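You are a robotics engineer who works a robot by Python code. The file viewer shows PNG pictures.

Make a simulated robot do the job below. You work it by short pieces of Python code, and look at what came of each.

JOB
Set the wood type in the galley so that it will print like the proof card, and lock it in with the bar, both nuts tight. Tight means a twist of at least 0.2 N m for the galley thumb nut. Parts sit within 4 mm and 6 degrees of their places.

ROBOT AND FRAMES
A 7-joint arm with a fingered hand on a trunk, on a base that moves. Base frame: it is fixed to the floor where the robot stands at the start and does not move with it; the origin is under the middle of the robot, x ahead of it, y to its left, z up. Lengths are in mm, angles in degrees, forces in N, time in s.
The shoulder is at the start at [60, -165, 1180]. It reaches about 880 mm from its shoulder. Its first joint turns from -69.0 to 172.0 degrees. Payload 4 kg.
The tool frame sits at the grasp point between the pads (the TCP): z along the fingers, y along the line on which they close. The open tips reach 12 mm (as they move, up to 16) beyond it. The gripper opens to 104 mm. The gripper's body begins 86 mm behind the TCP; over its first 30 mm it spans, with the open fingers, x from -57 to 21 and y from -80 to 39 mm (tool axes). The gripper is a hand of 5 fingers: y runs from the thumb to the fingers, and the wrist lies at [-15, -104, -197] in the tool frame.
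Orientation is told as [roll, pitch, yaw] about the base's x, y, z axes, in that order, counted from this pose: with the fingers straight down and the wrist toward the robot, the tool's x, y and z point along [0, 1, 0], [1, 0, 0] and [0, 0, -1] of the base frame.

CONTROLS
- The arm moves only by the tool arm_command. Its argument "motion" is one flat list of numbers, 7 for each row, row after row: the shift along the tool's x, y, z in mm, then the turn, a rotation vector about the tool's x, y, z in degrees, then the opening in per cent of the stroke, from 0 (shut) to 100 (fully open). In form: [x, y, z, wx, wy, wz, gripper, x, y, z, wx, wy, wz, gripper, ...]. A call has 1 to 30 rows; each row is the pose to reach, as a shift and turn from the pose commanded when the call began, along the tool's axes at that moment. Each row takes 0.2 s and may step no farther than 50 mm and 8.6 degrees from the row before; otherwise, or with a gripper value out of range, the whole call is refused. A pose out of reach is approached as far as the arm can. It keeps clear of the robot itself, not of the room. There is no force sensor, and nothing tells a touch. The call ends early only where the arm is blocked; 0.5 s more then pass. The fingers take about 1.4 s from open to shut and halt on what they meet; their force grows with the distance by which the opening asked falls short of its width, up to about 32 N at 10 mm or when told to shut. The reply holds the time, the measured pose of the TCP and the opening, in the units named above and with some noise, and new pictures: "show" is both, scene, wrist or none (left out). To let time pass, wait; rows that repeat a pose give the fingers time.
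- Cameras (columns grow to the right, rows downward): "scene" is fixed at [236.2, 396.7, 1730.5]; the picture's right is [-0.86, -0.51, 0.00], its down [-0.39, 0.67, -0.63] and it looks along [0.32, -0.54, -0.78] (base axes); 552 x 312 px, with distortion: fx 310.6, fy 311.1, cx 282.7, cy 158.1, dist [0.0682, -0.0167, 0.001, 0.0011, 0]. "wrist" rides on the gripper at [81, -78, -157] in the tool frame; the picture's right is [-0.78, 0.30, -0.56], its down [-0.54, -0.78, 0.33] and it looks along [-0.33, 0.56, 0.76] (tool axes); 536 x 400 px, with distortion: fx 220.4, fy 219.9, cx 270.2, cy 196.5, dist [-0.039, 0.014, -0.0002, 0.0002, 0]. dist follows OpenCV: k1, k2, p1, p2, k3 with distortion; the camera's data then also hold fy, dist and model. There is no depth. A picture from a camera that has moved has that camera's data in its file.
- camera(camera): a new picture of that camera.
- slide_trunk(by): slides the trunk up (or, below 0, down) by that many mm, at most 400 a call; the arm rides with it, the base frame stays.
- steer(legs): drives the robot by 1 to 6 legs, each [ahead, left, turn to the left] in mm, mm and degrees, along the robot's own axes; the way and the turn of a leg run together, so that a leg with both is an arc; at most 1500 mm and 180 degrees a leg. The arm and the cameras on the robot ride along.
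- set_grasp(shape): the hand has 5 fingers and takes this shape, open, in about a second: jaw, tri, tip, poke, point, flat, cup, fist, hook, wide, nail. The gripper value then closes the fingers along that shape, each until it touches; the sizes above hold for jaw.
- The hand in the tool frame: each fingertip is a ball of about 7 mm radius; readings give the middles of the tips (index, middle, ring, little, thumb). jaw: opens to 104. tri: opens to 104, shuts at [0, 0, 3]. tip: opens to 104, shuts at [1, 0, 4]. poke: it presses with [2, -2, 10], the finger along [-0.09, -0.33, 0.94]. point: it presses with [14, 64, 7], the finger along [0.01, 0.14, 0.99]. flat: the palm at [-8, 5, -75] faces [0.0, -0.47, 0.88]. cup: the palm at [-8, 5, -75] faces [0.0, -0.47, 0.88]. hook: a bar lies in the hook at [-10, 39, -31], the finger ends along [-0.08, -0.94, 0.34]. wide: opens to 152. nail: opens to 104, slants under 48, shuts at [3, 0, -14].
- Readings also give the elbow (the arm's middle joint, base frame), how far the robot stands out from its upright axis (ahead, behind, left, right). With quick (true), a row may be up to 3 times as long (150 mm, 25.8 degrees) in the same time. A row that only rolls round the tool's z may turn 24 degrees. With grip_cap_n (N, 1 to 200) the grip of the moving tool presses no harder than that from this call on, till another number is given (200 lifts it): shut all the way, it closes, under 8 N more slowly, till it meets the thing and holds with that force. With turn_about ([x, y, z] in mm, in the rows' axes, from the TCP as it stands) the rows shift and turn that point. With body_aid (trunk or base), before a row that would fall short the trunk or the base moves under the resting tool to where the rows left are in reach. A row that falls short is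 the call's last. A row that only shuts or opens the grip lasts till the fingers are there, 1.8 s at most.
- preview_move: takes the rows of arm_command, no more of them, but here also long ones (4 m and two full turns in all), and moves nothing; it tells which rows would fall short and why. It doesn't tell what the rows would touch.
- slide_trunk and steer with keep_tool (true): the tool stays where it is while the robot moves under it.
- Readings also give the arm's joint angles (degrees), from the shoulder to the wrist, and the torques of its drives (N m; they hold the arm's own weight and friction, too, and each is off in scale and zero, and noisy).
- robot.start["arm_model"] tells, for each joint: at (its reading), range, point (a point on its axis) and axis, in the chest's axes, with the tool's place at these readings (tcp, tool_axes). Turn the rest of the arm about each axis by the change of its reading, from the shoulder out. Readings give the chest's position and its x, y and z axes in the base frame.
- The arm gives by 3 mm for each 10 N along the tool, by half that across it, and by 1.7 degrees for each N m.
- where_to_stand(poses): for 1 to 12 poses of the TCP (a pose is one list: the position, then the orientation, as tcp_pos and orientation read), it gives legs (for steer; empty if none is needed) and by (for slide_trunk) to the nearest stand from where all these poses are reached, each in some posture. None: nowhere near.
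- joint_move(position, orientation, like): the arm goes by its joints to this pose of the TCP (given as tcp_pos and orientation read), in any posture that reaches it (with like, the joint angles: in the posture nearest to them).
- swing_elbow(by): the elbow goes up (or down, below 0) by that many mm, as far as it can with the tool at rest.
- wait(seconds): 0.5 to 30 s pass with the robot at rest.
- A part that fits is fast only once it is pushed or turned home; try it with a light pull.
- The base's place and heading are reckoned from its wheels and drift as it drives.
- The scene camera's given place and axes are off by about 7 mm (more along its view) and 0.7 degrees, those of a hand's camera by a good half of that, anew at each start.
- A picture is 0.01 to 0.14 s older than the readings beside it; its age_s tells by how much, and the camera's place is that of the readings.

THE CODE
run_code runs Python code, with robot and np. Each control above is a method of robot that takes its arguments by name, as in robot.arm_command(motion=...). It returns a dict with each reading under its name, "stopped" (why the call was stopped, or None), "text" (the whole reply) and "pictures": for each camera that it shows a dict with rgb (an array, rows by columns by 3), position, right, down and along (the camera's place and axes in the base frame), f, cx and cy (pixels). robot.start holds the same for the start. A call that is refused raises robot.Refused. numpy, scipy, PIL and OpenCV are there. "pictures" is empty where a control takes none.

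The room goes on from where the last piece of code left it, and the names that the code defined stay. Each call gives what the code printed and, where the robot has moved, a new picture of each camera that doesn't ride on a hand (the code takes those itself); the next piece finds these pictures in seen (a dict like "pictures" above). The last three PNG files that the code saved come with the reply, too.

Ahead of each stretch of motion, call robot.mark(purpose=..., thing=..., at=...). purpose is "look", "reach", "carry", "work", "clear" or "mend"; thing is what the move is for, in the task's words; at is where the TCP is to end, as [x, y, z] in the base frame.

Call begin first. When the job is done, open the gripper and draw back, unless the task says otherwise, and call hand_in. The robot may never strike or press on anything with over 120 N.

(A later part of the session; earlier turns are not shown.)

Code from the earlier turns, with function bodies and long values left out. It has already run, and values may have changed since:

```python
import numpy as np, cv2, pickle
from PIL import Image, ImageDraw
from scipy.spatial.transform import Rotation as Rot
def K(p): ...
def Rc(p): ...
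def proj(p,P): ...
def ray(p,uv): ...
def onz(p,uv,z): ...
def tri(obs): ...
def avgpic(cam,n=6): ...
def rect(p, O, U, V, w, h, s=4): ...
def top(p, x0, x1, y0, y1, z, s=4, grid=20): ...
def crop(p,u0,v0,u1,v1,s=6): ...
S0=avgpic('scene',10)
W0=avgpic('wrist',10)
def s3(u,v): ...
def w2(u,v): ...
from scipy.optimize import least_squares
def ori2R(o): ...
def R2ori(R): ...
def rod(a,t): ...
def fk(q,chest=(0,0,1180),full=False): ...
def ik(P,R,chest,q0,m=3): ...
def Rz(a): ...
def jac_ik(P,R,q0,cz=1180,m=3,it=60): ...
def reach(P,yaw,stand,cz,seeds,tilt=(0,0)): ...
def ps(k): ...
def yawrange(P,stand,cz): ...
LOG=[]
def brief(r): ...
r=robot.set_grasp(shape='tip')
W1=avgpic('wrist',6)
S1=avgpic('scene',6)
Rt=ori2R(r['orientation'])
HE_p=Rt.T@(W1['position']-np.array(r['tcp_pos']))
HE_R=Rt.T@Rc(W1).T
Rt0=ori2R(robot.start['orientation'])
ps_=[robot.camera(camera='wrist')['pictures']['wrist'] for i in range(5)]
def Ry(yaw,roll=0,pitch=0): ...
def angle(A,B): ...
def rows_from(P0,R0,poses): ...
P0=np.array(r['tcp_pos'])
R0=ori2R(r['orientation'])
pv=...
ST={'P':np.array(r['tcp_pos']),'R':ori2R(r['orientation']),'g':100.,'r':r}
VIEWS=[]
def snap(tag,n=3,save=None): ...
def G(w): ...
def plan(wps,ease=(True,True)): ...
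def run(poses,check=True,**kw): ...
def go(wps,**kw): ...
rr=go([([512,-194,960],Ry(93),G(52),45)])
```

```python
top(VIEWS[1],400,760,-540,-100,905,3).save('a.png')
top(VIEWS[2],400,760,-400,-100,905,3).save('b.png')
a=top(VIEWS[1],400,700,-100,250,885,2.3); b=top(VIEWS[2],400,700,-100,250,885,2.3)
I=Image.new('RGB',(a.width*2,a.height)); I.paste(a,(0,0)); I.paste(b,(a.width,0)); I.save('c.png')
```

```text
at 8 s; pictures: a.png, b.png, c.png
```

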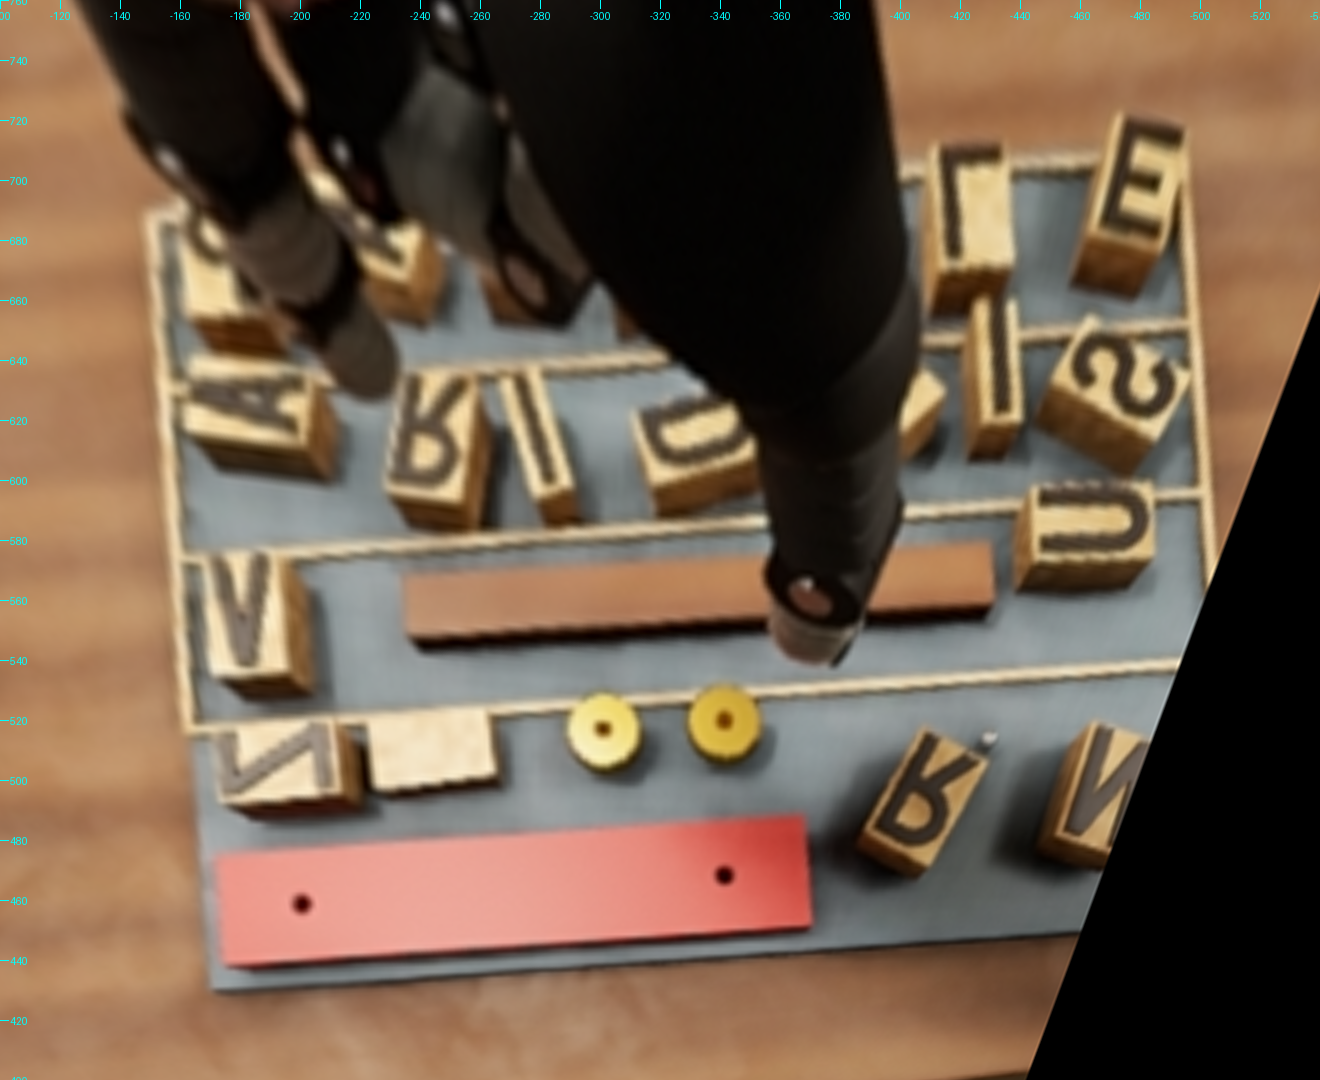

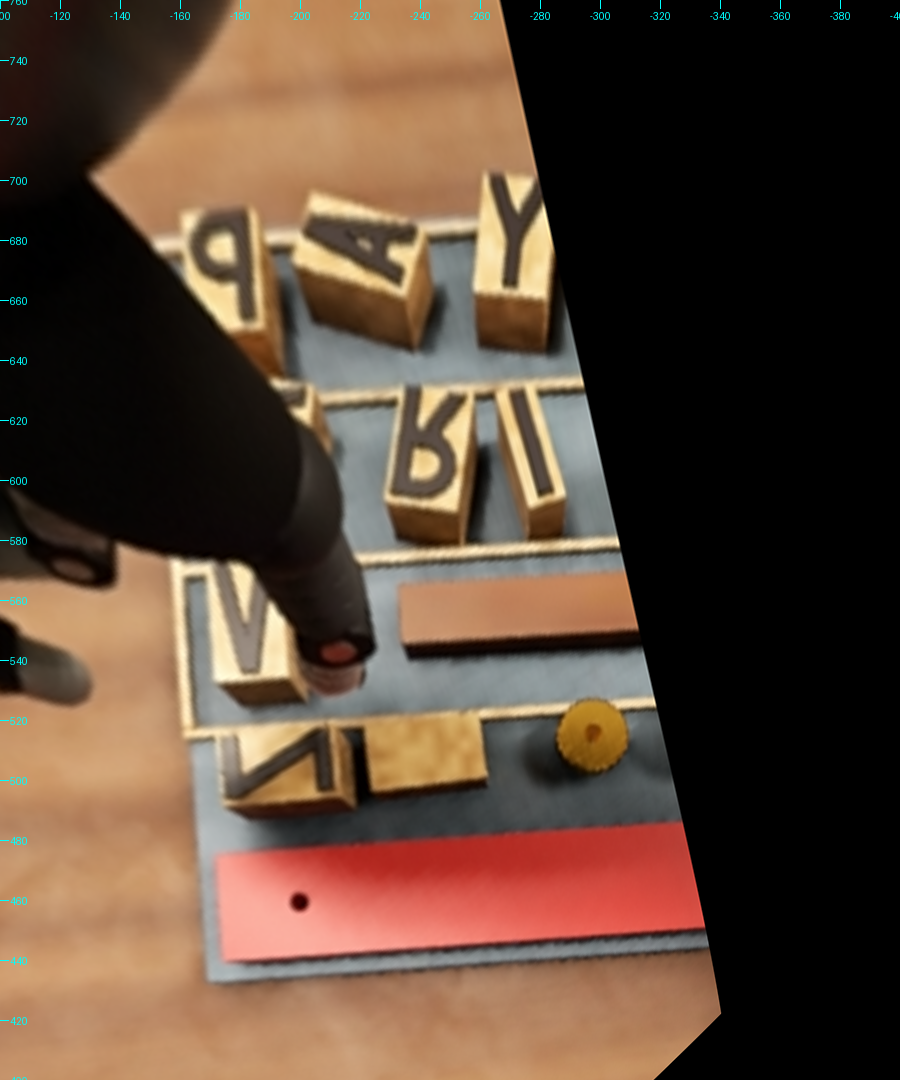

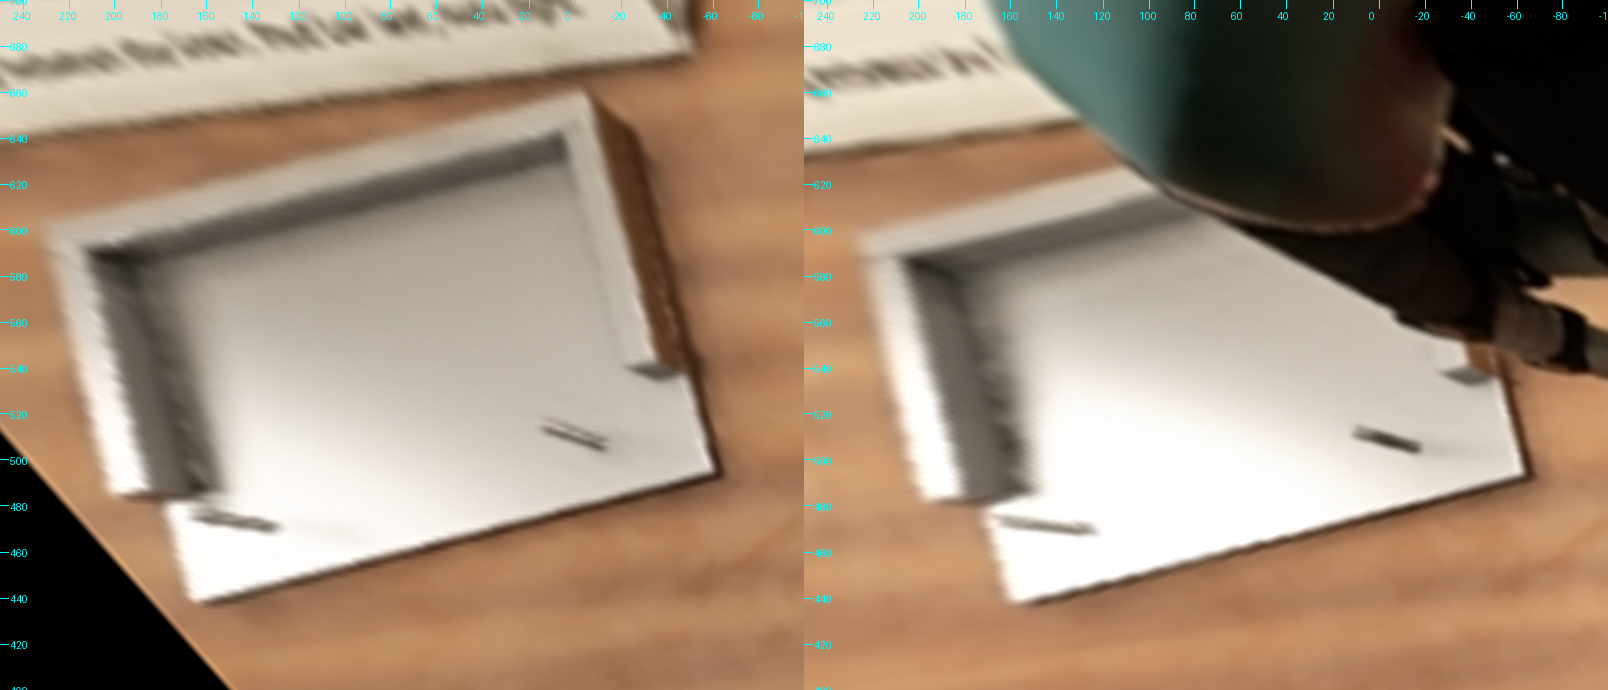

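```python
def gray(p):
    if 'g' not in p: p['g']=np.asarray(p['rgb'],np.float32)@np.float32([.3,.5,.2])
    return p['g']
def patch(p,X,U,V,hw,hh,s=2):
    xs=np.arange(-int(hw*s),int(hw*s)+1)/s; ys=np.arange(-int(hh*s),int(hh*s)+1)/s
    A,B=np.meshgrid(xs,ys); P=X+A[...,None]*U+B[...,None]*V
    uv=proj(p,P).astype(np.float32)
    return cv2.remap(gray(p),uv[...,0],uv[...,1],cv2.INTER_CUBIC)
def subpix(r):
    i,j=np.unravel_index(np.argmax(r),r.shape); c=r[i,j]
    if 0<i<r.shape[0]-1 and 0<j<r.shape[1]-1:
        H=np.array([[r[i,j+1]-2*c+r[i,j-1],(r[i+1,j+1]-r[i+1,j-1]-r[i-1,j+1]+r[i-1,j-1])/4],[0,r[i+1,j]-2*c+r[i-1,j]]]); H[1,0]=H[0,1]
        g=np.array([r[i,j+1]-r[i,j-1],r[i+1,j]-r[i-1,j]])/2
        d=-np.linalg.solve(H-1e-9*np.eye(2),g); d=np.clip(d,-1,1)
        return j+d[0],i+d[1],c
    return j,i,-1
def match(pr,Xr,p,Xg,U,V,hw,hh,srch,s=2):
    a=patch(pr,Xr,U,V,hw,hh,s); b=patch(p,Xg,U,V,hw+srch,hh+srch,s)
    j,i,c=subpix(cv2.matchTemplate(b,a,cv2.TM_CCOEFF_NORMED))
    X=Xg+U*(j/s-srch)+V*(i/s-srch)
    return proj(p,X),c
def hv(h): h=np.radians(h); return np.array([np.cos(h),np.sin(h),0]),np.array([-np.sin(h),np.cos(h),0])
def r2uv(p,u,v,z=905,x1=760,y1=-100,s=3): return proj(p,np.array([x1-(v+.5)/s,y1-(u+.5)/s,z]))
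# seeds in view 0's rectified picture
seed={'P':(208,232,5,[0,2,3]),'A1':(353,203,72,[0,2,3]),'Y':(520,192,-3,[0,2,3]),'A2':(638,202,5,[0,3]),'F':(838,210,92,[0,3]),'L':(972,183,0,[0,1,3]),'E':(1148,152,165,[0,1,3]),
'A3':(242,383,85,[0,1,3]),'R1':(428,412,175,[0,1,2,3]),'I1':(532,410,15,[0,1,2,3]),'D':(697,410,108,[0,3]),'T':(880,380,135,[0,3]),'I2':(1003,338,2,[0,1,3]),'S':(1128,362,55,[0,1,3]),
'V':(237,597,3,[0,1,3]),'U':(1098,503,92,[0,1,3]),'Z':(272,747,93,[0,1,2,3]),'R2':(928,778,152,[0,1,3]),'N':(1115,772,-17,[0,3])}
VV=VIEWS[:3]+[W0]
OBS={}; X3={}
for k,(u,v,h,vs) in seed.items():
    uv0=r2uv(VV[0],u,v); z=916; U,Vv=hv(h)
    for it in range(2):
        Xr=onz(VV[0],uv0,z)[0]; ob={0:uv0}; cs=[]
        for i in vs[1:]:
            uv,c=match(VV[0],Xr,VV[i],Xr,U,Vv,19,(5.5 if k[0]=='I' else 11),12 if i==3 else 7); ob[i]=uv; cs.append(round(float(c),2))
    X,e=tri([(VV[i],ob[i]) for i in ob if i<3]) if len([i for i in ob if i<3])>1 else (Xr,[])
    OBS[k]=ob; X3[k]=X; print(k,X.round(1),np.round(e,2),cs)
for k,(u,v,z,vs,hw) in {'h1':(302,889,900,[0,1,2,3],8),'h2':(731,860,900,[0,1,3],8),'n1':(605,712,910,[0,1,2,3],7),'n2':(729,703,910,[0,1,3],7),'barFL':(213,840,900,[0,1,2,3],5),'barFR':(813,798,900,[0,1,3],6),'trayNL':(212,975,893,[0,1,2,3],6),'j1':(185,711,895,[0,1,2,3],6),'j2':(172,537,895,[0,1,2,3],6),'j3':(1230,468,895,[0,1,3],7)}.items():
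    uv0=r2uv(VV[0],u,v); Xr=onz(VV[0],uv0,z)[0]; ob={0:uv0}; cs=[]; U,Vv=hv(0)
    for i in vs[1:]:
        uv,c=match(VV[0],Xr,VV[i],Xr,U,Vv,hw,hw,12 if i==3 else 7); cs.append(round(float(c),2))
        if c>0.7: ob[i]=uv
    X,e=tri([(VV[i],ob[i]) for i in ob if i<3]) if len([i for i in ob if i<3])>1 else (Xr,[])
    OBS[k]=ob; X3[k]=X; print(k,X.round(1),np.round(e,2),cs)
```

```text
P [ 675.6 -175.6  914.6] [0.01 0.01] [0.25, 0.98]
A1 [ 679.  -227.4  921.7] [0.48 0.84] [0.39, 0.94]
Y [ 677.  -283.2  929.7] [0.17 0.37] [-1.0, 0.98]
A2 [ 684.4 -315.9  916. ] [] [0.98]
F [ 681.8 -380.8  916. ] [] [0.96]
L [ 703.7 -424.7  897.2] [0.43 0.58] [-1.0, 0.98]
E [ 702.1 -480.2  916.4] [0.82 1.2 ] [0.57, 0.96]
A3 [ 642.9 -170.1  885.8] [0.47 0.47] [-1.0, 0.96]
R1 [ 611.  -249.6  922.8] [1.17 3.35 4.55] [-1.0, -1.0, 0.95]
I1 [ 625.4 -275.9  897. ] [1.06 0.82 1.08] [-1.0, -1.0, 0.98]
D [ 616.9 -335.1  916. ] [] [0.96]
T [ 626.6 -394.4  916. ] [] [0.97]
I2 [ 651.4 -435.4  896. ] [0.65 0.91] [-1.0, 0.97]
S [ 640.6 -477.2  900.6] [0.56 0.84] [-1.0, 0.95]
V [ 571.4 -163.7  877.9] [0.64 0.63] [0.97, 0.96]
U [ 595.3 -467.9  894.8] [0.93 1.39] [-1.0, 0.95]
Z [ 509.2 -188.7  899.2] [2.08 0.52 2.49] [0.96, 0.64, 0.94]
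R2 [ 500.9 -409.7  895.6] [1.28 1.82] [-1.0, 0.95]
N [ 499.5 -470.6  916. ] [] [0.97]
h1 [ 461.5 -198.   899.6] [2.25 1.15 1.35] [0.99, 0.89, 0.99]
h2 [ 474.7 -340.7  886.9] [1.33 1.69] [0.97, 0.99]
n1 [ 526.6 -297.2  886.6] [1.05 1.29] [0.97, 0.57, 0.95]
n2 [ 529.2 -340.5  887.4] [1.15 1.48] [0.98, 0.96]
barFL [ 481.8 -162.5  890.9] [0.7  0.3  0.54] [0.95, 0.98, 0.96]
barFR [ 495.  -370.5  900. ] [] [-1.0, -1.0]
trayNL [ 433.3 -166.4  898. ] [2.07 1.5  0.34] [0.98, 0.96, 0.87]
j1 [ 540.3 -125.6  848. ] [0.66 0.61] [0.94, -1.0, 0.91]
j2 [ 602.1 -127.2  858. ] [0.52 0.48] [0.99, -1.0, 0.97]
j3 [ 609.  -512.2  895. ] [] [-1.0, 0.93]
at 8 s; pictures: none, as the robot has not moved
```

```python
OBS={}; X3={}
for k,(u,v,h,vs) in seed.items():
    uv0=r2uv(VV[0],u,v); z=905; U,Vv=hv(h)
    Xr=onz(VV[0],uv0,z)[0]; ob={0:uv0}; cs=[]
    for i in vs[1:]:
        uv,c=match(VV[0],Xr,VV[i],Xr+[-6,2,0],U,Vv,18,(5.5 if k[0]=='I' else 10),11); cs.append(round(float(c),2))
        if c>0.75: ob[i]=uv
    OBS[k]=ob; X3[k]=Xr; print(k,cs,[(onz(VV[i],ob[i],905)[0]-Xr)[:2].round(1).tolist() for i in ob if i>0])
for k,(u,v,z,vs,hw) in {'h1':(302,889,900,[0,1,2,3],8),'h2':(731,860,900,[0,1,3],8),'n1':(605,712,905,[0,1,2,3],7),'n2':(729,703,905,[0,1,3],7),'barFL':(213,840,900,[0,1,2,3],5),'barFR':(813,798,900,[0,1,3],6),'trayNL':(212,975,893,[0,1,2,3],6),'j1':(185,711,895,[0,1,2,3],6),'j2':(172,537,895,[0,1,2,3],6),'j3':(1230,468,895,[0,1,3],7)}.items():
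    uv0=r2uv(VV[0],u,v); Xr=onz(VV[0],uv0,z)[0]; ob={0:uv0}; cs=[]; U,Vv=hv(0)
    for i in vs[1:]:
        uv,c=match(VV[0],Xr,VV[i],Xr+[-4,2,0],U,Vv,hw,hw,10); cs.append(round(float(c),2))
        if c>0.75: ob[i]=uv
    OBS[k]=ob; X3[k]=Xr; print(k,cs,[(onz(VV[i],ob[i],z)[0]-Xr)[:2].round(1).tolist() for i in ob if i>0])
def posed(p,d):
    q=dict(p); R=Rot.from_rotvec(np.radians(d[3:6])).as_matrix()
    q['position']=p['position']+d[:3]
    for k in ('right','down','along'): q[k]=R@p[k]
    return q
keys=[k for k in OBS if len(OBS[k])>=2]
def res(x):
    cams=[posed(VV[i],x[6*i:6*i+6]) for i in range(4)]; P=x[24:].reshape(-1,3); o=[]
    for k,X in zip(keys,P):
        for i,uv in OBS[k].items(): o+=list((proj(cams[i],X)-uv)/0.2)
    d=x[:24].reshape(4,6)
    o+=list((d[:3,:3]/3).ravel())+list((d[:3,3:]/0.5).ravel())+list(d[3,:3]/10)+list(d[3,3:]/2)
    return np.array(o)
s=least_squares(res,np.r_[np.zeros(24),np.array([X3[k] for k in keys]).ravel()],loss='soft_l1')
print(s.x[:24].reshape(4,6).round(2)); 
cams=[posed(VV[i],s.x[6*i:6*i+6]) for i in range(4)]
for k,X in zip(keys,s.x[24:].reshape(-1,3)): print(k,X.round(1),[round(float(np.linalg.norm(proj(cams[i],X)-uv)),2) for i,uv in OBS[k].items()])
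```

```text
P [0.69, 0.98] [[-3.7, 3.3]]
A1 [0.96, 0.95] [[-12.9, -1.4], [-3.8, 3.6]]
Y [0.89, 0.99] [[-13.9, 0.9], [-3.7, 4.0]]
A2 [0.98] [[-4.0, 4.1]]
F [0.97] [[-3.0, 4.3]]
L [0.99, 0.98] [[-7.6, 0.9], [-3.6, 4.7]]
E [0.98, 0.97] [[-7.7, 1.7], [-3.3, 4.7]]
A3 [0.98, 0.97] [[-6.1, -1.2], [-3.8, 3.4]]
R1 [0.97, 0.93, 0.96] [[-6.0, -0.8], [-10.1, -0.4], [-4.0, 3.8]]
I1 [0.98, 0.96, 0.98] [[-5.8, -0.4], [-10.4, 0.8], [-3.9, 3.8]]
D [0.97] [[-3.6, 4.2]]
T [0.98] [[-3.2, 4.3]]
I2 [0.97, 0.97] [[-6.7, 1.2], [-3.8, 4.5]]
S [0.97, 0.95] [[-6.6, 1.8], [-3.5, 4.8]]
V [0.98, 0.95] [[-5.1, -1.0], [-3.8, 3.3]]
U [0.98, 0.98] [[-6.0, 1.9], [-3.6, 4.8]]
Z [0.97, 0.72, 0.96] [[-4.6, -0.8], [-4.0, 3.3]]
R2 [0.94, 0.96] [[-4.8, 1.3], [-3.8, 4.5]]
N [0.97] [[-3.7, 4.8]]
h1 [0.99, 0.89, 0.99] [[-4.4, -0.3], [-4.1, -0.2], [-6.1, 4.1]]
h2 [0.97, 0.99] [[-4.7, 1.4], [-6.0, 4.9]]
n1 [0.97, 0.59, 0.95] [[-5.2, 0.8], [-6.0, 4.8]]
n2 [0.98, 0.96] [[-5.6, 1.6], [-6.1, 5.6]]
barFL [0.95, 0.98, 0.96] [[-2.0, 0.2], [-1.5, 0.7], [4.0, 7.8]]
barFR [0.82, -1.0] [[-10.2, 1.0]]
trayNL [0.98, 0.96, 0.87] [[-4.0, -0.3], [-3.0, -0.8], [-8.2, 4.8]]
j1 [0.94, 0.95, 0.91] [[-5.5, -0.9], [-6.9, -1.8], [-6.7, 4.3]]
j2 [0.99, 0.83, 0.97] [[-6.1, -1.0], [-11.4, -2.1], [-6.6, 4.4]]
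j3 [0.89, 0.93] [[-7.5, 4.5], [-5.7, 6.3]]
[[-0.46 -1.32 -0.91  0.01  0.33  0.04]
 [ 1.28  0.52 -0.42 -0.15  0.06  0.05]
 [-0.68  1.02  1.14 -0.05 -0.51 -0.13]
 [-0.67 -3.21  2.48 -0.01  0.42 -0.11]]
P [ 683.4 -167.2  897.1] [0.0, 0.0]
A1 [ 692.9 -216.3  897.6] [0.06, 0.1, 0.13]
Y [ 697.5 -272.3  896.3] [0.01, 0.02, 0.05]
A2 [ 694.4 -312.1  895.9] [0.02, 0.02]
F [ 690.5 -380.   897.7] [0.03, 0.03]
L [ 700.3 -425.2  896.6] [0.04, 0.05, 0.05]
E [ 710.7 -484.7  896.7] [0.02, 0.0, 0.03]
A3 [ 632.8 -178.1  896.6] [0.06, 0.12, 0.06]
R1 [ 623.  -241.1  896.7] [0.04, 0.08, 0.06, 0.09]
I1 [ 623.7 -276.3  896.5] [0.07, 0.15, 0.13, 0.02]
D [ 624.  -332.1  896.4] [0.03, 0.03]
T [ 633.7 -394.1  897.1] [0.01, 0.01]
I2 [ 648.5 -435.8  896.1] [0.03, 0.03, 0.06]
S [ 640.4 -478.1  896.2] [0.02, 0.02, 0.03]
V [ 560.6 -176.2  896.6] [0.04, 0.04, 0.03]
U [ 593.  -468.   895.7] [0.04, 0.04, 0.03]
Z [ 510.  -187.7  896.1] [0.01, 0.02, 0.01]
R2 [ 499.9 -410.4  895.2] [0.03, 0.03, 0.03]
N [ 501.9 -474.   895.2] [0.02, 0.03]
h1 [ 463.6 -192.   885.7] [0.03, 0.04, 0.04, 0.11]
h2 [ 473.9 -341.3  885.1] [0.07, 0.06, 0.07]
n1 [ 523.7 -299.1  890.6] [0.05, 0.08, 0.06]
n2 [ 527.  -341.4  889.7] [0.04, 0.06, 0.15]
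barFL [ 480.9 -164.4  895.3] [1.88, 0.76, 1.33, 2.24]
barFR [ 495.9 -372.2  866.9] [3.37, 0.3]
trayNL [ 434.7 -152.7  873.2] [0.1, 0.22, 0.16, 0.11]
j1 [ 527.4 -147.1  879.2] [0.01, 0.07, 0.08, 0.06]
j2 [ 588.8 -142.4  878.7] [0.11, 0.17, 0.86, 0.25]
j3 [ 613.2 -516.1  879.2] [0.04, 0.06, 0.09]
at 8 s; pictures: none, as the robot has not moved
```

```python
def w25(u,v): return np.array([(u+.5)/2.5-.5,(v+.5)/2.5-.5])
cBR,_=tri([(S0,s3(698,538)),(VV[1],w25(700,316))]); cTR,_=tri([(S0,s3(541,352)),(VV[1],w25(1010,175))])
cBL,_=tri([(S0,s3(500,846)),(VV[1],w25(618,32)),(VV[2],w25(880,266))]); cTL,_=tri([(S0,s3(251,668)),(VV[2],w25(1208,195))])
print(cBR,cTR,cBL,cTL)
cU=(cBR-cBL); cW=np.linalg.norm(cU); cU/=cW; cV=(cBL+cBR-cTL-cTR)/2; cV-=cU*(cV@cU); cH=np.linalg.norm(cV); cV/=cH; print(cW,cH)
cO=cBL-cV*cH
def handmask(p):
    m=np.zeros((400,536),np.uint8)
    poly=np.array([(660,460),(750,380),(830,360),(920,360),(1020,445),(1260,585),(1340,585),(1340,1000),(1030,1000),(1030,890),(885,720),(750,790),(660,790),(650,830),(570,830),(570,640),(690,630),(700,560),(660,540)])/2.5
    cv2.fillPoly(m,[poly.astype(np.int32)],1); return m
HM=handmask(None)
def vis(p,X,U,V,hw,hand=True):
    pts=np.array([X+a*U*hw+b*V*hw for a in(-1,0,1) for b in(-1,0,1)])
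    if ((pts-p['position'])@p['along']).min()<30: return False
    uv=proj(p,pts); h,w=p['rgb'].shape[:2]
    if uv.min()<2 or uv[:,0].max()>w-3 or uv[:,1].max()>h-3: return False
    return not(hand and w==536 and HM[uv[:,1].astype(int),uv[:,0].astype(int)].any())
for k in ('barFL','barFR'): OBS.pop(k,None)
del OBS['j2'][2]
VV=VIEWS[:3]+[W0,S0]
def addpt(name,X,U,V,hw,srch,order,thr=0.9,s=2):
    vs=[i for i in order if vis(VV[i],X,U,V,hw+3)]
    if len(vs)<2: return
    ob={vs[0]:proj(VV[vs[0]],X)}
    for i in vs[1:]:
        uv,c=match(VV[vs[0]],X,VV[i],X,U,V,hw,hw,srch,s)
        if c>thr: ob[i]=uv
    if len(ob)>1: OBS[name]=ob; X3[name]=X
for a in range(35,310,30):
    for b in (25,55,90,120,160,175):
        addpt(f'c{a}_{b}',cO+cU*a+cV*b*cH/200,cU,cV,16,14,[1,2,0,4],0.88)
U,Vv=hv(0)
for k in seed:
    X=s.x[24:].reshape(-1,3)[keys.index(k)]; X3[k]=X
    uv,c=match(cams[0],X,S0,X,*hv(seed[k][2]),18,10,14)
    if c>0.8: OBS[k][4]=uv
# base button
Xb,_=tri([(VV[0],(np.array([52,869])+.5)/3-.5),(VV[1],w25(109,653)),(VV[2],w25(114,610)),(S1,s3(1068,794))]); print(Xb,_)
addpt('btn',Xb,U,Vv,22,20,[2,1,0],0.8,1)
Xb2,_=tri([(VV[1],w25(47,490)),(VV[2],w25(189,441))]); print(Xb2,_); Xb2=onz(VV[2],w25(189,441),Xb[2]+5)[0]
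addpt('btn2',Xb2,U,Vv,35,20,[2,1],0.8,1)
print({k:list(v) for k,v in OBS.items()})
```

```text
[688.37992066 -38.06535074 877.03735638] [ 824.00208391  -21.1514468  1105.83204051] [639.77534413 316.85825259 877.13693928] [ 774.89252844  333.57463023 1106.67436486]
358.236205562374 266.68722868095085
[ 219.29473956 -242.51178541  275.16484917] [3.225249725495257, 0.6464078264626493, 0.7458047586344978, 0.6899478509111232]
[139.63188878 -45.8067288  286.23269129] [0.14814716276315723, 0.12544819460760429]
{'P': [0, 3, 4], 'A1': [0, 2, 3, 4], 'Y': [0, 2, 3, 4], 'A2': [0, 3, 4], 'F': [0, 3, 4], 'L': [0, 1, 3, 4], 'E': [0, 1, 3, 4], 'A3': [0, 1, 3, 4], 'R1': [0, 1, 2, 3, 4], 'I1': [0, 1, 2, 3], 'D': [0, 3, 4], 'T': [0, 3, 4], 'I2': [0, 1, 3], 'S': [0, 1, 3], 'V': [0, 1, 3, 4], 'U': [0, 1, 3, 4], 'Z': [0, 1, 3, 4], 'R2': [0, 1, 3], 'N': [0, 3], 'h1': [0, 1, 2, 3], 'h2': [0, 1, 3], 'n1': [0, 1, 3], 'n2': [0, 1, 3], 'trayNL': [0, 1, 2, 3], 'j1': [0, 1, 2, 3], 'j2': [0, 1, 3], 'j3': [0, 1, 3], 'c35_25': [2, 4], 'c35_55': [2, 4], 'c35_90': [2, 4], 'c35_120': [2, 4], 'c35_175': [1, 4], 'c65_25': [2, 4], 'c65_55': [2, 4], 'c65_90': [2, 4], 'c65_120': [2, 4], 'c65_160': [1, 2, 4], 'c65_175': [1, 2, 4], 'c95_25': [2, 4], 'c95_55': [2, 4], 'c95_90': [2, 4], 'c95_120': [1, 2, 4], 'c95_160': [1, 2, 4], 'c95_175': [1, 2, 4], 'c125_25': [2, 4], 'c125_55': [2, 4], 'c125_90': [1, 2, 4], 'c125_120': [1, 2, 4], 'c125_160': [1, 2, 4], 'c125_175': [1, 2, 4], 'c155_25': [2, 4], 'c155_55': [2, 4], 'c155_90': [1, 2, 4], 'c155_120': [1, 2, 4], 'c155_160': [1, 4], 'c155_175': [1, 4], 'c185_25': [2, 4], 'c185_55': [1, 2, 4], 'c185_90': [1, 2, 4], 'c185_120': [1, 2, 4], 'c185_160': [1, 4], 'c185_175': [1, 4], 'c215_25': [1, 2, 4], 'c215_55': [1, 2, 4], 'c215_90': [1, 2, 4], 'c215_120': [1, 2, 4], 'c215_160':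 [1, 4], 'c215_175': [1, 4], 'c245_25': [1, 2, 4], 'c245_55': [1, 2, 4], 'c245_90': [1, 2, 4], 'c245_120': [1, 4], 'c245_160': [1, 4], 'c245_175': [1, 4], 'c275_25': [1, 2, 4], 'c275_55': [1, 2, 4], 'c275_90': [1, 4], 'c275_120': [1, 4], 'c275_160': [1, 4], 'c275_175': [1, 4], 'c305_25': [1, 4], 'c305_55': [1, 2, 4], 'c305_90': [1, 4], 'c305_120': [1, 4], 'c305_160': [1, 4], 'c305_175': [1, 0, 4], 'btn': [2, 1]}
at 8 s; pictures: none, as the robot has not moved
```

```python
from scipy.sparse import lil_matrix
HE_p0=np.array([81,-78,-157.]); 
u_,_,vt_=np.linalg.svd(np.mean([v['R'].T@Rc(v).T for v in VIEWS],0)); HE_R0=u_@vt_
def camfrom(p,he,d=np.zeros(6),src='cam'):
    q=dict(p)
    if src=='cam':
        u_,_,vt_=np.linalg.svd(Rc(p).T); Rcam=u_@vt_; Rt=Rcam@HE_R0.T; Pt=p['position']-Rt@HE_p0
    else: Rt=p['R']; Pt=p['tcp']
    Rt=rod3(d[3:])@Rt; Pt=Pt+d[:3]
    Rn=Rt@rod3(he[3:6])@HE_R0
    q['position']=Pt+Rt@(HE_p0+he[:3]); q['right'],q['down'],q['along']=Rn.T; q['Pt']=Pt; q['Rt']=Rt
    return q
def rod3(w): return cv2.Rodrigues(np.radians(np.asarray(w,float)))[0]
def BA(src,sp,sr,verbose=True):
    keys=[k for k in OBS if len(OBS[k])>=2]; n=len(VV)
    ob=[(j,i,uv) for j,k in enumerate(keys) for i,uv in OBS[k].items()]
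    J=np.array([o[0] for o in ob]); I=np.array([o[1] for o in ob]); UV=np.array([o[2] for o in ob])
    tops=[j for j,k in enumerate(keys) if k in seed]
    def mk(x): return [camfrom(VV[i],x[:6],x[7+6*i:13+6*i],src) if i<3 else posed(VV[i],x[7+6*i:13+6*i]) for i in range(n)]
    def res(x):
        c=mk(x); P=x[7+6*n:].reshape(-1,3); e=np.zeros((len(ob),2))
        for i in range(n): e[I==i]=proj(c[i],P[J[I==i]])-UV[I==i]
        d=x[7:7+6*n].reshape(n,6)
        return np.r_[e.ravel()/0.12,(P[tops,2]-x[6])/0.2,x[:3]/3,x[3:6]/0.4,(d[:3,:3]/sp).ravel(),(d[:3,3:]/sr).ravel(),(d[3:,:3]/10).ravel(),(d[3:,3:]/1.5).ravel()]
    x0=np.r_[np.zeros(6),897,np.zeros(6*n),np.array([X3[k] for k in keys]).ravel()]
    s=least_squares(res,x0,loss='soft_l1',max_nfev=60,x_scale='jac')
    print(src,sp,sr,'cost',round(s.cost,1),'he',s.x[:7].round(2)); print(s.x[7:7+6*n].reshape(n,6).round(2))
    return s,keys,mk(s.x),s.x[7+6*n:].reshape(-1,3)
for src in ('cam','tcp'):
    for sp,sr in ((0.2,0.03),(1.0,0.2)):
        sB,keysB,camsB,PB=BA(src,sp,sr)
```

```text
cam 0.2 0.03 cost 58.2 he [-3.5400e+00  1.2400e+00  6.0000e-01  3.3000e-01 -7.0000e-02 -6.5000e-01
  8.9058e+02]
[[-0.06 -0.07  0.07 -0.01  0.02  0.  ]
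 [ 0.07  0.22 -0.94  0.02 -0.01  0.03]
 [-0.01 -0.09  0.16 -0.    0.   -0.03]
 [ 0.45 -5.93  3.73 -0.17  0.57  0.53]
 [-2.87  5.33  6.27  0.33  0.3   0.45]]
cam 1.0 0.2 cost 48.9 he [-2.1800e+00  6.0000e-01  4.3000e-01  4.2000e-01 -5.0000e-02 -1.1000e-01
  8.9243e+02]
[[-0.23 -0.32  0.05 -0.08  0.12  0.03]
 [ 0.21  0.35 -1.03  0.03 -0.03  0.04]
 [-0.01 -0.    0.78  0.    0.04 -0.04]
 [ 0.37 -3.91  3.4  -0.23  0.64 -0.01]
 [ 3.08  1.55  1.56  0.31  0.27 -0.06]]
tcp 0.2 0.03 cost 57.4 he [-2.9500e+00 -1.1500e+00  3.0000e-01  3.7000e-01 -2.4000e-01  2.1000e-01
  8.9141e+02]
[[ 0.11  0.01 -0.06 -0.   -0.   -0.04]
 [-0.99 -0.12  0.02 -0.02  0.    0.01]
 [ 0.11  0.1   0.04  0.02  0.01  0.02]
 [-0.1  -4.29  2.02 -0.25  0.47 -0.33]
 [ 5.33  2.14  0.72  0.31  0.09 -0.36]]
tcp 1.0 0.2 cost 48.9 he [-2.2300e+00 -1.1000e-01  2.3000e-01  4.3000e-01 -7.0000e-02 -6.0000e-02
  8.9139e+02]
[[ 0.19 -0.12 -0.41 -0.12  0.07 -0.04]
 [-0.75 -0.3   0.08 -0.05  0.03  0.02]
 [ 0.4   0.47  0.29  0.1   0.08  0.05]
 [ 0.44 -3.9   2.25 -0.25  0.62 -0.07]
 [ 3.56  1.51  0.21  0.3   0.24 -0.1 ]]
at 8 s; pictures: none, as the robot has not moved
```

```python
HE=np.array([-2.5,0,0.3,0.4,-0.1,-0.1])
def ovl(p,u0,v0,u1,v1,s,segs=(),circ=(),gamma=1.0):
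    q=dict(p); q['rgb']=255*(np.clip(p['rgb'],0,255)/255.)**gamma
    I=crop(q,u0,v0,u1,v1,s); d=ImageDraw.Draw(I)
    def T(uv): return ((uv[0]-u0+.5)*s-.5,(uv[1]-v0+.5)*s-.5)
    for sg in segs:
        col=sg[2] if len(sg)>2 else (0,255,0)
        P=np.linspace(sg[0],sg[1],8); d.line([T(u) for u in proj(p,P)],fill=col)
    for X,rad,col in circ:
        a=X-p['position']; a/=np.linalg.norm(a); e1=np.cross(a,[0,0,1.]); e1/=np.linalg.norm(e1); e2=np.cross(a,e1)
        t=np.linspace(0,2*np.pi,30)[:,None]; d.line([T(u) for u in proj(p,X+rad*(np.cos(t)*e1+np.sin(t)*e2))],fill=col)
    return I
def hcat(ims):
    I=Image.new('RGB',(sum(i.width for i in ims),max(i.height for i in ims))); x=0
    for i in ims: I.paste(i,(x,0)); x+=i.width
    return I
def vcat(ims):
    I=Image.new('RGB',(max(i.width for i in ims),sum(i.height for i in ims))); y=0
    for i in ims: I.paste(i,(0,y)); y+=i.height
    return I
rows=[[],[]]
for v in VIEWS:
    c=camfrom(v,HE,src='tcp')
    for j,t in enumerate((0,4)):
        X=c['Pt']+c['Rt']@v['tips'][t]; uv=proj(c,X).astype(int)
        rows[j].append(ovl(c,uv[0]-22,uv[1]-30,uv[0]+38,uv[1]+25,9,circ=[(X,7,(0,255,0))],gamma=0.6))
vcat([hcat(r_) for r_ in rows]).save('a.png')
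```

```text
at 8 s; pictures: a.png
```

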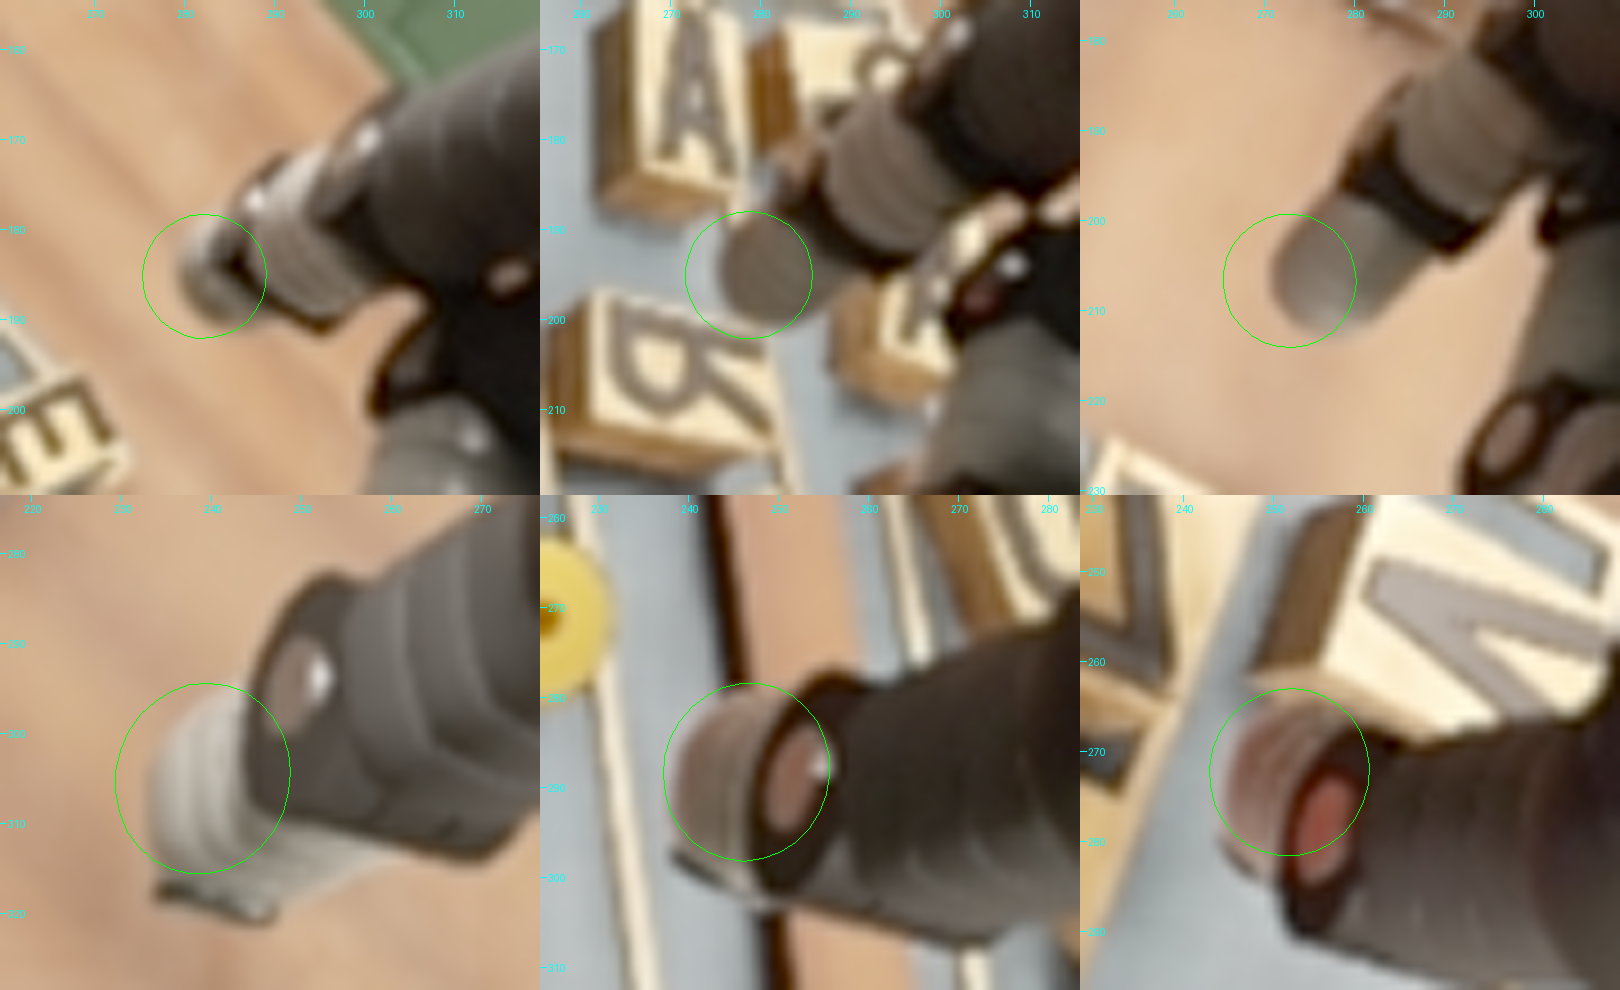

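```python
HE=np.array([-2.2,-0.1,0.3,0.43,-0.07,-0.06])
sB,keysB,camsB,PB=BA('tcp',1.0,0.2)
PT3=dict(zip(keysB,PB))
for k in keysB:
    if k[0]!='c': print(k,PT3[k].round(1))
def boxpts(b):
    U,V=hv(b['h']); c=np.array([b['x'],b['y'],0.])
    q=[c+U*a*b['L']/2+V*s_*b['W']/2 for a,s_ in((1,1),(1,-1),(-1,-1),(-1,1))]
    return np.array([p+[0,0,b['z']] for p in q]+[p+[0,0,b['z']+b['H']] for p in q])
def boxedges(b,cam):
    P=boxpts(b); C=cam['position']; c=P.mean(0); vs=[]
    for i in range(4):
        m=(P[i]+P[(i+1)%4])/2; n=m-c; n[2]=0; n/=np.linalg.norm(n); d=C-m; vs.append(n@d/np.linalg.norm(d))
    E=[]
    for i in range(4):
        j=(i+1)%4
        E.append((4+i,4+j,'tn' if vs[i]>0 else 'tf',vs[i]))
        if vs[i]>0: E.append((i,j,'b',vs[i]))
        if vs[i]>0 or vs[i-1]>0: E.append((i,4+i,'v',min(abs(vs[i]),abs(vs[i-1]))))
    return P,E
def boxsegs(b,cam,col=(0,255,0)):
    P,E=boxedges(b,cam); return [(P[e[0]],P[e[1]],col) for e in E]
def showbox(cam,bs,X,half=35,s=9,gamma=0.8,extra=()):
    uv=proj(cam,np.array(X,float)).astype(int); h,w=cam['rgb'].shape[:2]
    u0=int(np.clip(uv[0]-half,0,w-2*half)); v0=int(np.clip(uv[1]-half,0,h-2*half))
    return ovl(cam,u0,v0,u0+2*half,v0+2*half,s,segs=sum([boxsegs(b,cam) for b in bs],[])+list(extra),gamma=gamma)
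ims=[]
for k in ('Z','R1','Y'):
    X=PT3[k]; ims.append(showbox(camsB[2],[],X-[0,0,8],30,9))
ims2=[showbox(camsB[1],[],PT3[k]-[0,0,8],30,9) for k in ('R2','U','n1')]
vcat([hcat(ims),hcat(ims2)]).save('a.png')
top(camsB[2],470,720,-330,-130,889.5,5,10).save('b.png')
```

```text
tcp 1.0 0.2 cost 48.9 he [-2.2300e+00 -1.1000e-01  2.3000e-01  4.3000e-01 -7.0000e-02 -6.0000e-02
  8.9139e+02]
[[ 0.19 -0.12 -0.41 -0.12  0.07 -0.04]
 [-0.75 -0.3   0.08 -0.05  0.03  0.02]
 [ 0.4   0.47  0.29  0.1   0.08  0.05]
 [ 0.44 -3.9   2.25 -0.25  0.62 -0.07]
 [ 3.56  1.51  0.21  0.3   0.24 -0.1 ]]
P [ 686.2 -167.9  891.4]
A1 [ 696.4 -217.1  891.4]
Y [ 700.3 -273.6  891.2]
A2 [ 697.2 -314.   891.3]
F [ 695.  -382.2  891.4]
L [ 704.2 -428.   891.4]
E [ 715.1 -488.2  891.5]
A3 [ 635.  -179.1  891.4]
R1 [ 625.6 -242.4  891.4]
I1 [ 626.4 -277.8  891.4]
D [ 626.8 -334.   891.4]
T [ 637.3 -396.5  891.4]
I2 [ 651.6 -438.6  891.4]
S [ 643.7 -481.4  891.4]
V [ 562.6 -177.1  891.4]
U [ 595.7 -471.1  891.3]
Z [ 511.5 -188.9  891.4]
R2 [ 501.5 -413.   891.4]
N [ 503.7 -477.2  891.4]
h1 [ 464.8 -193.1  880.7]
h2 [ 475.2 -343.6  880.8]
n1 [ 525.4 -301.   886.2]
n2 [ 528.9 -343.6  885.1]
trayNL [ 435.5 -153.7  868.2]
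j1 [ 529.  -148.   873.9]
j2 [ 590.6 -143.7  874.2]
j3 [ 616.2 -519.8  874.6]
btn [ 215.8 -247.5  247.9]
at 8 s; pictures: a.png, b.png
```

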